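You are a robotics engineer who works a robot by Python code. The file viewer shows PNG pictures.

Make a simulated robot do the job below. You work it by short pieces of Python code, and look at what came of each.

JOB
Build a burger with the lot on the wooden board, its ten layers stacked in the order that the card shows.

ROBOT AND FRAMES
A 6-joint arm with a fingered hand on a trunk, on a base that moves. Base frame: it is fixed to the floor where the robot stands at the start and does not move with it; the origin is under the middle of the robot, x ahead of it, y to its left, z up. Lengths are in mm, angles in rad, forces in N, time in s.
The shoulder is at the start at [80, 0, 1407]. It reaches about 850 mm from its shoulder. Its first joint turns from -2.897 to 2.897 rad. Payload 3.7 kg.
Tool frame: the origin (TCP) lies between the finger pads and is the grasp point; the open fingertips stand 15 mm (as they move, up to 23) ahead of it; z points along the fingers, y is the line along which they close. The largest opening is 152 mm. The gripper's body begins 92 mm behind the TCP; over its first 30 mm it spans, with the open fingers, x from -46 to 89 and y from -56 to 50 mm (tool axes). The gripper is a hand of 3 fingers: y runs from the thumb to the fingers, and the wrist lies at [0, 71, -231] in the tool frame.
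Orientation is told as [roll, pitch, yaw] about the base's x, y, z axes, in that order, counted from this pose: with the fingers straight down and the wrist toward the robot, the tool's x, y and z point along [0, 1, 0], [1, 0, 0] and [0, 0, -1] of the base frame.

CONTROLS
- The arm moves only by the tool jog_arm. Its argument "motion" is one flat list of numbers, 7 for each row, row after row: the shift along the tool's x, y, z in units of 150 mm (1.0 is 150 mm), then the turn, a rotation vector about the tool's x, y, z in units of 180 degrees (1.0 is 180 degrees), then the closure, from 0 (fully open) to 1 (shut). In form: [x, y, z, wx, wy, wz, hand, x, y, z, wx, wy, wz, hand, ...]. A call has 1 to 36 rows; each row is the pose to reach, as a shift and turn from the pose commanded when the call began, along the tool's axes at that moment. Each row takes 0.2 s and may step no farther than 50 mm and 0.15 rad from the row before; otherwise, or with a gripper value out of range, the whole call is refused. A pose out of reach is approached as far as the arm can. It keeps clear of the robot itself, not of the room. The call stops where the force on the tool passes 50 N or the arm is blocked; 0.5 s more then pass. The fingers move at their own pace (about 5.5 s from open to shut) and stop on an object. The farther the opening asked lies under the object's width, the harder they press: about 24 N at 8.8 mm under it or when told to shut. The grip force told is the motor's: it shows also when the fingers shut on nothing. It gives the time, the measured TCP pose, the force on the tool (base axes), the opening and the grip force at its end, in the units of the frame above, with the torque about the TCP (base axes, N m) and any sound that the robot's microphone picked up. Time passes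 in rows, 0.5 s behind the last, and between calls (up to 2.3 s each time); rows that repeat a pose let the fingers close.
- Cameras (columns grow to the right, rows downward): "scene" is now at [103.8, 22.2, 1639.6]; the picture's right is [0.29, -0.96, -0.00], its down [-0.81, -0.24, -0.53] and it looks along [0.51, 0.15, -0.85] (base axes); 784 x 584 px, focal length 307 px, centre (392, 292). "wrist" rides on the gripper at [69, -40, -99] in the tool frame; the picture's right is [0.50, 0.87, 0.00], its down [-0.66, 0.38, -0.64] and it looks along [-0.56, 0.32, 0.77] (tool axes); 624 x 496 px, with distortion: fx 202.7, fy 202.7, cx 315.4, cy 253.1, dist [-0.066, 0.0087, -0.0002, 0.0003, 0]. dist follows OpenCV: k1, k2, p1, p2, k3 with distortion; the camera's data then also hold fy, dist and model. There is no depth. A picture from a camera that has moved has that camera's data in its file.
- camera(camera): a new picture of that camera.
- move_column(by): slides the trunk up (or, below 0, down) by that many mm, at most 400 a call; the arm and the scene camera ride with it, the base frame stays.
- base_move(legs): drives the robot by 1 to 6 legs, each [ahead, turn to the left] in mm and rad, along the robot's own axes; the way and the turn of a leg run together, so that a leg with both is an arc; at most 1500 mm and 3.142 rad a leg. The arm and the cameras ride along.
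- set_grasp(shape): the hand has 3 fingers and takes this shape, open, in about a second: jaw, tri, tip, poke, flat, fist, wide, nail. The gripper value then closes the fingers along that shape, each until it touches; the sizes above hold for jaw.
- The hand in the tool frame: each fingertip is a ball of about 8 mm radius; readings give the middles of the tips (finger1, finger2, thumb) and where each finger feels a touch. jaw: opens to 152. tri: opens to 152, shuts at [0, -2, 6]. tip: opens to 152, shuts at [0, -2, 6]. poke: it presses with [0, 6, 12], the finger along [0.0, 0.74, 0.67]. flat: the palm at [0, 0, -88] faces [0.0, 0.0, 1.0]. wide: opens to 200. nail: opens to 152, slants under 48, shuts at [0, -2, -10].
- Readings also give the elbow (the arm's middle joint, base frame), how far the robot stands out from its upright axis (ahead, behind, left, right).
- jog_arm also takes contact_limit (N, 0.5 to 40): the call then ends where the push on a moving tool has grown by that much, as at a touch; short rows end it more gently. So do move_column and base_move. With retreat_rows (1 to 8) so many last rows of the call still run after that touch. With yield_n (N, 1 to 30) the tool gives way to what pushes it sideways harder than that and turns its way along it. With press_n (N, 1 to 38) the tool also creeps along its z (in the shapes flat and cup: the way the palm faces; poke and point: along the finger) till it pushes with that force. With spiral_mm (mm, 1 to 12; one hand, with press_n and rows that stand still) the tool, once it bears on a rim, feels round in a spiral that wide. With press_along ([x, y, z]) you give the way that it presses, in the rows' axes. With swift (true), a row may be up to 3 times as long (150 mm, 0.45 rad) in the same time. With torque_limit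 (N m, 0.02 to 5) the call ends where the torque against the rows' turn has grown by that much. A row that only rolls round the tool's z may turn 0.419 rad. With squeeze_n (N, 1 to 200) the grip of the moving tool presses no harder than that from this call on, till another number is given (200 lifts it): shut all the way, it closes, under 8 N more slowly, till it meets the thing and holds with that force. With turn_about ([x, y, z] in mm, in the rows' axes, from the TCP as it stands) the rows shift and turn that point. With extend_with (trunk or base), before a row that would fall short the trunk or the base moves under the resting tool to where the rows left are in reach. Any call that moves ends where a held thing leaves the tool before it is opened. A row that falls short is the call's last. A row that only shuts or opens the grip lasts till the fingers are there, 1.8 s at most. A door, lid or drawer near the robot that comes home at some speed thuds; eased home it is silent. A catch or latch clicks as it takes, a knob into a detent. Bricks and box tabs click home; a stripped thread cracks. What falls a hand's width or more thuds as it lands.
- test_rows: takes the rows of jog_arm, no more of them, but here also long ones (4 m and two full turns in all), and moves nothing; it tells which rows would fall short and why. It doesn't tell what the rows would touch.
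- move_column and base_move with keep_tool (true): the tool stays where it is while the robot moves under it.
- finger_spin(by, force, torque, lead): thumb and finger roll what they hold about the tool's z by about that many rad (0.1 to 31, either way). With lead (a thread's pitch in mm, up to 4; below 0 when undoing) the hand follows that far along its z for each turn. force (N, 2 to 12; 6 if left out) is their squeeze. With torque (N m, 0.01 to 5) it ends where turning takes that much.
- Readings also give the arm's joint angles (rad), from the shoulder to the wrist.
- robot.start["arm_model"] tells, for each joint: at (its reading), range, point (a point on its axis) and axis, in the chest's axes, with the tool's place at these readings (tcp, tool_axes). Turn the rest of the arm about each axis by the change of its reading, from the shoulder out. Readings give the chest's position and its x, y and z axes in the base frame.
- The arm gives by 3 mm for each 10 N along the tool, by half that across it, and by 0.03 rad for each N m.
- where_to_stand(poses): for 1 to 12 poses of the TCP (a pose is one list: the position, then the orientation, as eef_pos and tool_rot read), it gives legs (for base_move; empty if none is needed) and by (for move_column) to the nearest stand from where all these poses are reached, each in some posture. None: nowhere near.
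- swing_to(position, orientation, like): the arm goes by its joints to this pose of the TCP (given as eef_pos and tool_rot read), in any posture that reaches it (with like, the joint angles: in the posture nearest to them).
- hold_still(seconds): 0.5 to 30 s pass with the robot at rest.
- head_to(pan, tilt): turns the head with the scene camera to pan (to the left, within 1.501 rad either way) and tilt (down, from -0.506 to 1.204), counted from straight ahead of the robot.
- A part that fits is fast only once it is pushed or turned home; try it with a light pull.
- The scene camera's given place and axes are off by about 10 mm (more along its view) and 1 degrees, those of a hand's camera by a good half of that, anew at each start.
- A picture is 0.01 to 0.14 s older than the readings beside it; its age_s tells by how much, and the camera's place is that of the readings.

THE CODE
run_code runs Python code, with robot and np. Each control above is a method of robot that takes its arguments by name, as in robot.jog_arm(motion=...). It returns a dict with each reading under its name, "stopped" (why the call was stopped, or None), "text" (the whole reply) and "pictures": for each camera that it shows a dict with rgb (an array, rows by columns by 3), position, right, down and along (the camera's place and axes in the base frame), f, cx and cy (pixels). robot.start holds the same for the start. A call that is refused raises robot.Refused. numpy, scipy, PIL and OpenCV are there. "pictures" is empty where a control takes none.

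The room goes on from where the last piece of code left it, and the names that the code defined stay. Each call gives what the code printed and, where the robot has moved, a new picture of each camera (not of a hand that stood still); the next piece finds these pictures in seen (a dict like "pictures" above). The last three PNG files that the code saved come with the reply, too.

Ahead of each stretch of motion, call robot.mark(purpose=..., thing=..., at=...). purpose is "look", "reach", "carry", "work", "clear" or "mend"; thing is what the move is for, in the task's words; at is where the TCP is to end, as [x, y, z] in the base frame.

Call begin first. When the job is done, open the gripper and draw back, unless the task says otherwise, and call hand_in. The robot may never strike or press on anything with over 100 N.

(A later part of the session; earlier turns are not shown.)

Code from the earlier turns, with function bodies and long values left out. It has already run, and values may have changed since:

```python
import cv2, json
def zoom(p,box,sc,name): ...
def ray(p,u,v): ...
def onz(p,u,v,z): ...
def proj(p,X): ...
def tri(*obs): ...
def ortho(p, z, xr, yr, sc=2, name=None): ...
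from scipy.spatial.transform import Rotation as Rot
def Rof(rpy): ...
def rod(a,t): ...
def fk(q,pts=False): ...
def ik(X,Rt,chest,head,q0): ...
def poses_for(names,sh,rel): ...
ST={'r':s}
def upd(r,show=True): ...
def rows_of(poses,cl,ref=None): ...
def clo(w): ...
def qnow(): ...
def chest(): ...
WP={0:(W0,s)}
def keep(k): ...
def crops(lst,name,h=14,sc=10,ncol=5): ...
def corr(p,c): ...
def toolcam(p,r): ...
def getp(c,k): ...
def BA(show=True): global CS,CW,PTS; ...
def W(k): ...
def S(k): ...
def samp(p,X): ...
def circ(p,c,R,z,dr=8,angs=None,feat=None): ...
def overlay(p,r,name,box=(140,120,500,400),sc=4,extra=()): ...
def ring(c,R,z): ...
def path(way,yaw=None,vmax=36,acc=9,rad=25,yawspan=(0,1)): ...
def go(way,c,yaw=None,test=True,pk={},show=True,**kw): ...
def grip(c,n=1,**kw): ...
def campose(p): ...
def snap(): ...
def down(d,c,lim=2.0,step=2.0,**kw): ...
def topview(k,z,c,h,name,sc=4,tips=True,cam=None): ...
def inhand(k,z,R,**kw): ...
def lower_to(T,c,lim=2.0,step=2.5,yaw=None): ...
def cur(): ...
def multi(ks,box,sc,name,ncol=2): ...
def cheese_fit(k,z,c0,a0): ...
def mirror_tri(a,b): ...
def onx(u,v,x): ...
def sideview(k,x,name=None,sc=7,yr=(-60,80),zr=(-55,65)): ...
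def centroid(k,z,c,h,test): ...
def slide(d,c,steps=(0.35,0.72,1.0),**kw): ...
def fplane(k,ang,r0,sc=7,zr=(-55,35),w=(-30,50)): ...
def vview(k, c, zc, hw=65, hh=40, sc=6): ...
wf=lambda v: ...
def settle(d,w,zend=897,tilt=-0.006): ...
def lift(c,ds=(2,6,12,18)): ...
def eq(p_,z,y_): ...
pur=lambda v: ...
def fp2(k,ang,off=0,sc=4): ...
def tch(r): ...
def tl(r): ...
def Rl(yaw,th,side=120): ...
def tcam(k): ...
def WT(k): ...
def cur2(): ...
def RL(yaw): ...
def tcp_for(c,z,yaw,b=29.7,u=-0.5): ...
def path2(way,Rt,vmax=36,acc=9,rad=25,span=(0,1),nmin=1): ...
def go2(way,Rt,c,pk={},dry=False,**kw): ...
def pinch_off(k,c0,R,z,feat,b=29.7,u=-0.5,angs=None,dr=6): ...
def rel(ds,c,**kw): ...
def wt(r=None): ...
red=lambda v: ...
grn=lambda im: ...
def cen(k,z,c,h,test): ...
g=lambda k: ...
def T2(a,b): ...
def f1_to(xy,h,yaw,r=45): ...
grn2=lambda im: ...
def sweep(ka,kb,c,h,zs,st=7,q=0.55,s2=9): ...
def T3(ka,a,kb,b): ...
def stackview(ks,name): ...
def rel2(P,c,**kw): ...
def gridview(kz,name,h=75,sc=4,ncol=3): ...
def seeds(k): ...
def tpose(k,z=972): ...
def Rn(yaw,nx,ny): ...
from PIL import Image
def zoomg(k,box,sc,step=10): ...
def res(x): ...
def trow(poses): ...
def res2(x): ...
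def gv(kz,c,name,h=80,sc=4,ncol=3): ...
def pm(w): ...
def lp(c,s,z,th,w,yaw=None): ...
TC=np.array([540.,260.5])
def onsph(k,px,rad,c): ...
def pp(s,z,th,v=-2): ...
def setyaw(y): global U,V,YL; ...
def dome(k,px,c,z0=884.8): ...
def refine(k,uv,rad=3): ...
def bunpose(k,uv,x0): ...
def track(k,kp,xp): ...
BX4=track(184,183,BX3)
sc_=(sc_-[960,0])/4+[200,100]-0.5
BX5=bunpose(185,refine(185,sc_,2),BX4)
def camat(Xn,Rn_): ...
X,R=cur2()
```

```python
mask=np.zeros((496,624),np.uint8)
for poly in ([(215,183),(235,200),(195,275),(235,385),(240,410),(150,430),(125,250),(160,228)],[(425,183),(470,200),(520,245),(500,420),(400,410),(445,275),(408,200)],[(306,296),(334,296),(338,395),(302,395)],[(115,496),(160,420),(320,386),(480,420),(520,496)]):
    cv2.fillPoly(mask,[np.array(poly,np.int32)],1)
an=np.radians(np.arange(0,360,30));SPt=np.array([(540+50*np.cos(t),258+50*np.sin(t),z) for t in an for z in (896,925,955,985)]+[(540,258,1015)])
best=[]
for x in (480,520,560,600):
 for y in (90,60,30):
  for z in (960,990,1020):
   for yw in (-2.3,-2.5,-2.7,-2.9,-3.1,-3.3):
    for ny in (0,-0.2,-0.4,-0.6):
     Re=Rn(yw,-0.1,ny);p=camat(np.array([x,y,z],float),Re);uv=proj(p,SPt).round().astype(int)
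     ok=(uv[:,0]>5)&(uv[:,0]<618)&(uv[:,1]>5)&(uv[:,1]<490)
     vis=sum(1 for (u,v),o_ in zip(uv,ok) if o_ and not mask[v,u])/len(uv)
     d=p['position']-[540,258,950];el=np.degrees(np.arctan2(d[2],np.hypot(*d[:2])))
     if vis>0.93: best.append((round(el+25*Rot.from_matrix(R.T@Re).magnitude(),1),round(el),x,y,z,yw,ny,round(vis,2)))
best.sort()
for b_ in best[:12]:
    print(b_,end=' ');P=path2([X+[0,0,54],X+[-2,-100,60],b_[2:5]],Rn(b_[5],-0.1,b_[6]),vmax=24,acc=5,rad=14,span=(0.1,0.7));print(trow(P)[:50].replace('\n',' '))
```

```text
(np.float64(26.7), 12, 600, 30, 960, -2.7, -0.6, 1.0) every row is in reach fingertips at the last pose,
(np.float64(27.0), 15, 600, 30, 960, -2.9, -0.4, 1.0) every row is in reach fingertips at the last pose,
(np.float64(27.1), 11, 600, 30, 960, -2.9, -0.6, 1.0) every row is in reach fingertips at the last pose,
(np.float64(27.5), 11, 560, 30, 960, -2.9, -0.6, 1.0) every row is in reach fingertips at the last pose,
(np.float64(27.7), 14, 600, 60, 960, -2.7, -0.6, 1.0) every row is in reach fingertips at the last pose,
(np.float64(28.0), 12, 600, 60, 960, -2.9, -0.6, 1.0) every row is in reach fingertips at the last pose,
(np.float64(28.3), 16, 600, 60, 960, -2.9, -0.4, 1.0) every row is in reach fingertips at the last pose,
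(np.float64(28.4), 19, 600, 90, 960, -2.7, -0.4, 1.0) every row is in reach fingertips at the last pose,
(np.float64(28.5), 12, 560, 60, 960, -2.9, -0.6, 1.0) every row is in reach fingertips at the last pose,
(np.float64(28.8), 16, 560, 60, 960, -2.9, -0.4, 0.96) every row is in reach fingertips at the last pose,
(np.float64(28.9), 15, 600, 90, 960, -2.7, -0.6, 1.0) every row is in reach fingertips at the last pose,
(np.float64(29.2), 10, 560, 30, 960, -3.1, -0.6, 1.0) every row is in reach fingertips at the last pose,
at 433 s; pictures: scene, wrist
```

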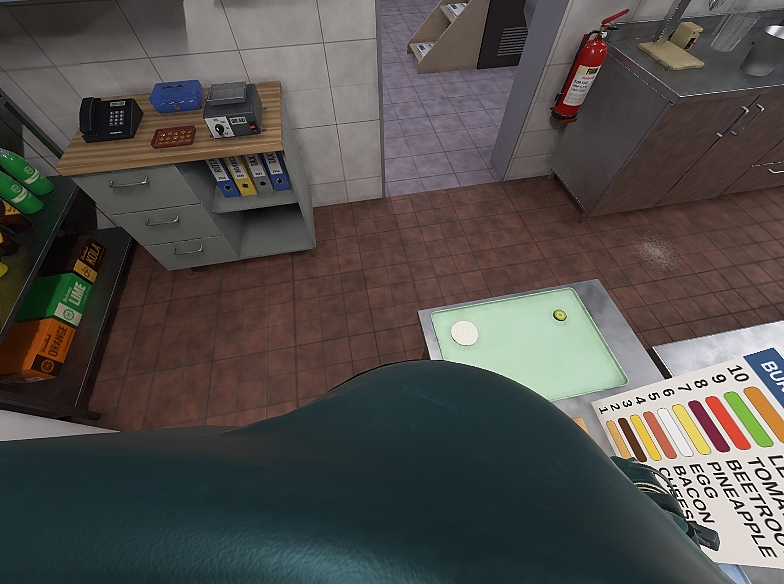

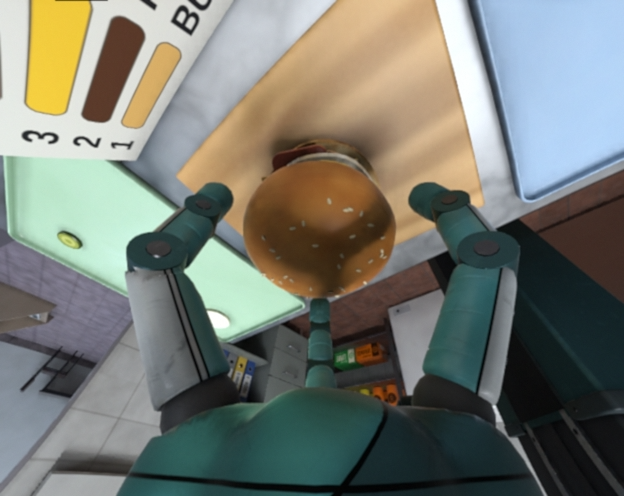

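```python
X,R=cur2();Xe=np.array([595,62,995.]);Re=Rn(-2.8,-0.1,-0.45)
way=[X+[0,0,54],X+[15,-95,60],Xe];pk=dict(vmax=24,acc=5,rad=14,span=(0.15,0.9))
P=path2(way,Re,**pk);mn=99
PP=[(X,R)]+P
for (Xa,Ra),(Xb,Rb2) in zip(PP[:-1],PP[1:]):
    for s in (0,.33,.66):
        for t in ST['r']['fingertips']:
            for dz in (0,10):
                q=(1-s)*(Xa+Ra@(np.array(t)+[0,0,dz]))+s*(Xb+Rb2@(np.array(t)+[0,0,dz]))-[543.6,260,982]
                q[2]=max(q[2],0);e=np.linalg.norm(q/[55,55,35]);mn=min(mn,np.linalg.norm(q)*(1-1/e))
print('clearance',mn)
if mn>12:
    robot.mark(purpose='clear',thing='burger',at=Xe.tolist())
    r=go2(way,Re,clo(135),pk=pk,squeeze_n=200)
    WP[187]=(snap(),ST['r'])
    p=WT(187);d=np.r_[TC,0]-p['position'];d[2]=0;d/=np.linalg.norm(d);h_=np.array([d[1],-d[0],0])
    S_,Z_=np.meshgrid(np.arange(-90,90,1/6),np.arange(1035,870,-1/6));uv=proj(p,np.r_[TC,0]+S_.reshape(-1,1)*h_+Z_.reshape(-1,1)*[0,0,1]).astype(np.float32)
    Image.fromarray(cv2.remap(np.ascontiguousarray(p['rgb']),uv[:,0].reshape(S_.shape),uv[:,1].reshape(S_.shape),cv2.INTER_CUBIC)).save('side.png')
```

```text
clearance 12.826142778299747
{'t': 436.7, 'stopped': None, 'eef_pos': [597.1, 62.9, 993.6], 'tool_rot': [-0.4, 0.231, -2.845], 'ft_force': [-1.1, 0.0, -0.6], 'torque': [0.02, 0.02, 0.01], 'width': 133.9, 'grip_force': 0.1, 'fingertips': [[65.1, 38.0, 5.7], [-66.4, 37.6, 5.6], [0.5, -75.3, 6.8]], 'joint angles': [2.114, 0.379, 0.0, 1.642, 1.005, -1.712, 2.482], 'chest position': [202.5, 156.1, 1407.6]}
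   ["joints allow a turn about the tool's z of: [0.524, -0.698]"]
  at [597.2  62.3 993.8]
at 437 s; pictures: scene, wrist, side.png
```

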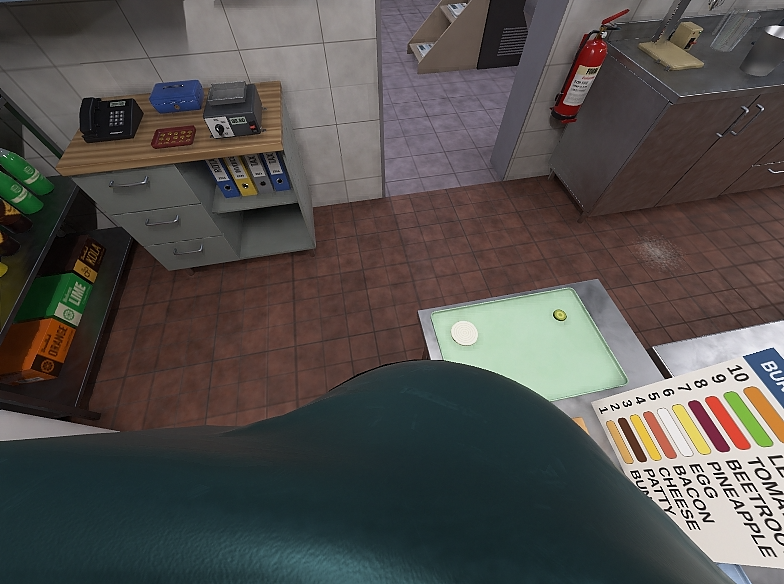

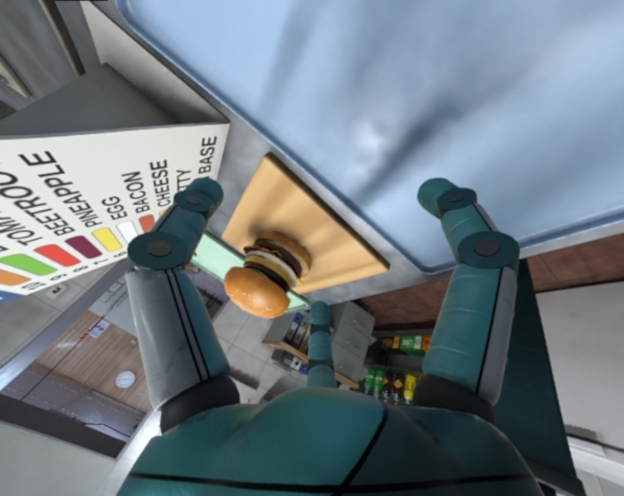

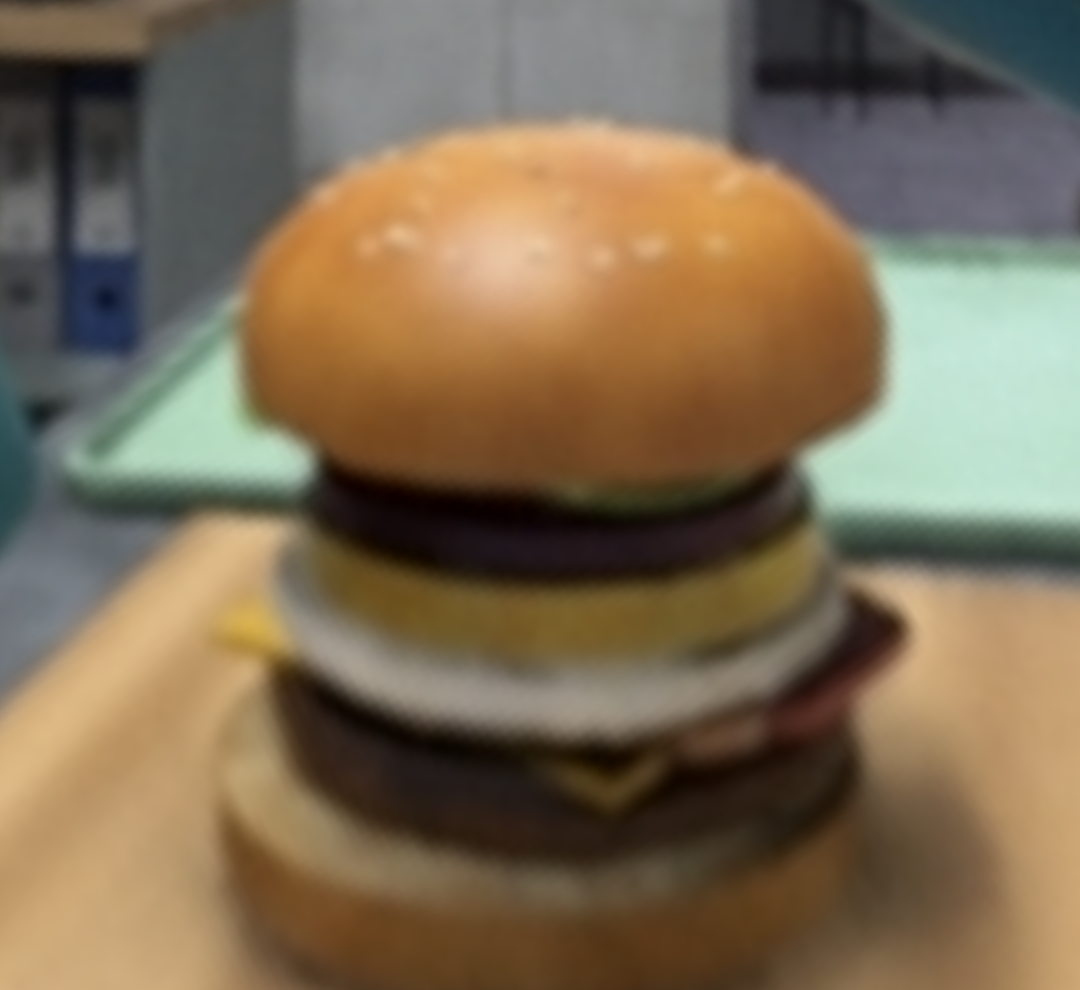

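```python
r=upd(robot.hold_still(seconds=3),show=False)
WP[188]=(snap(),ST['r'])
ims=[cv2.remap(np.ascontiguousarray(WP[k][0]['rgb']),uv[:,0].reshape(S_.shape),uv[:,1].reshape(S_.shape),cv2.INTER_CUBIC) for k in (187,188)]
g=[cv2.cvtColor(i,cv2.COLOR_RGB2GRAY).astype(np.float32) for i in ims]
for nm,(a0,a1,b0,b1) in dict(bun=(110,470,230,900),mid=(500,740,270,850),bacon=(580,760,780,920),cheese=(590,680,200,290)).items():
    m=cv2.matchTemplate(g[1][a0-20:a1+20,b0-20:b1+20],g[0][a0:a1,b0:b1],cv2.TM_CCOEFF_NORMED);i,j=np.unravel_index(m.argmax(),m.shape);print(nm,round((j-20)/6,2),round((20-i)/6,2),round(float(m.max()),3))
Image.fromarray(np.hstack([i[:,100:1000] for i in ims])).save('side.png')
```

```text
bun 0.0 0.5 0.998
mid 0.0 0.5 0.996
bacon 0.0 0.5 0.998
cheese 0.33 0.5 0.986
at 440 s; pictures: scene, wrist, side.png
```

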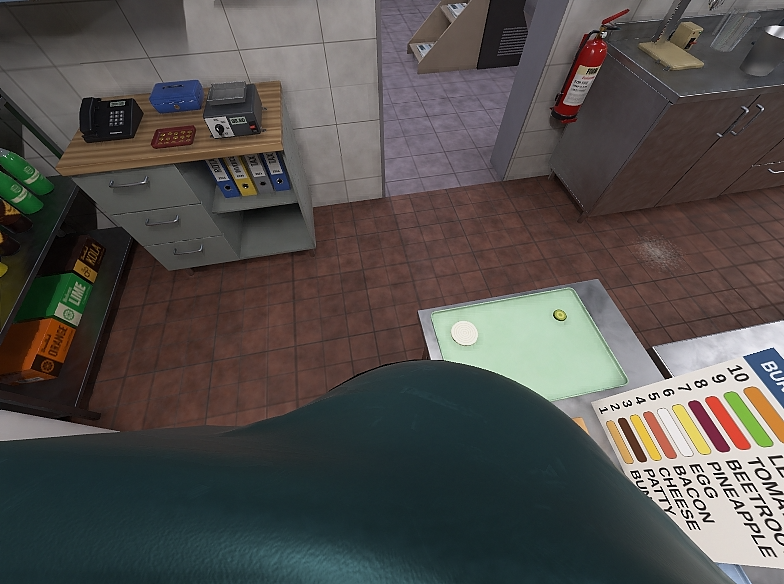

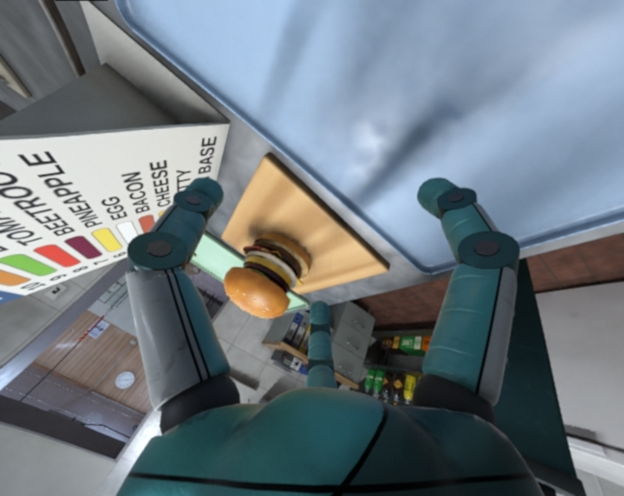

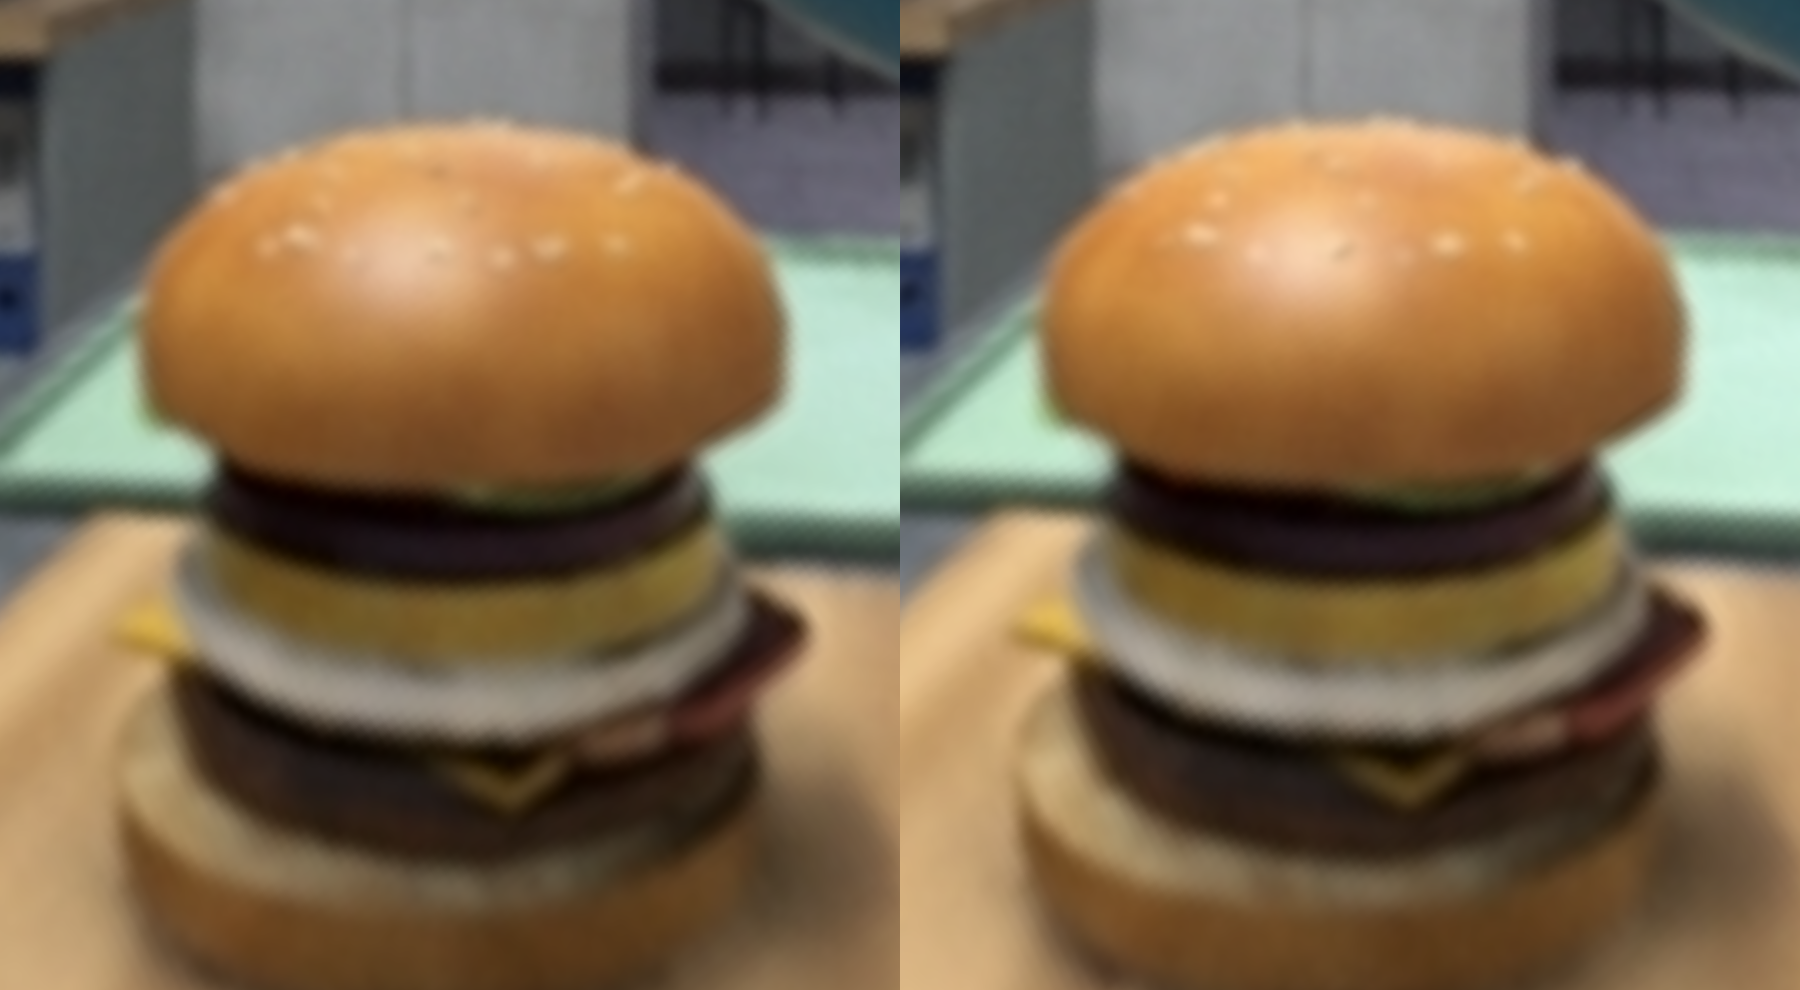

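Request:
hand_in()

```text
Handed in.
```

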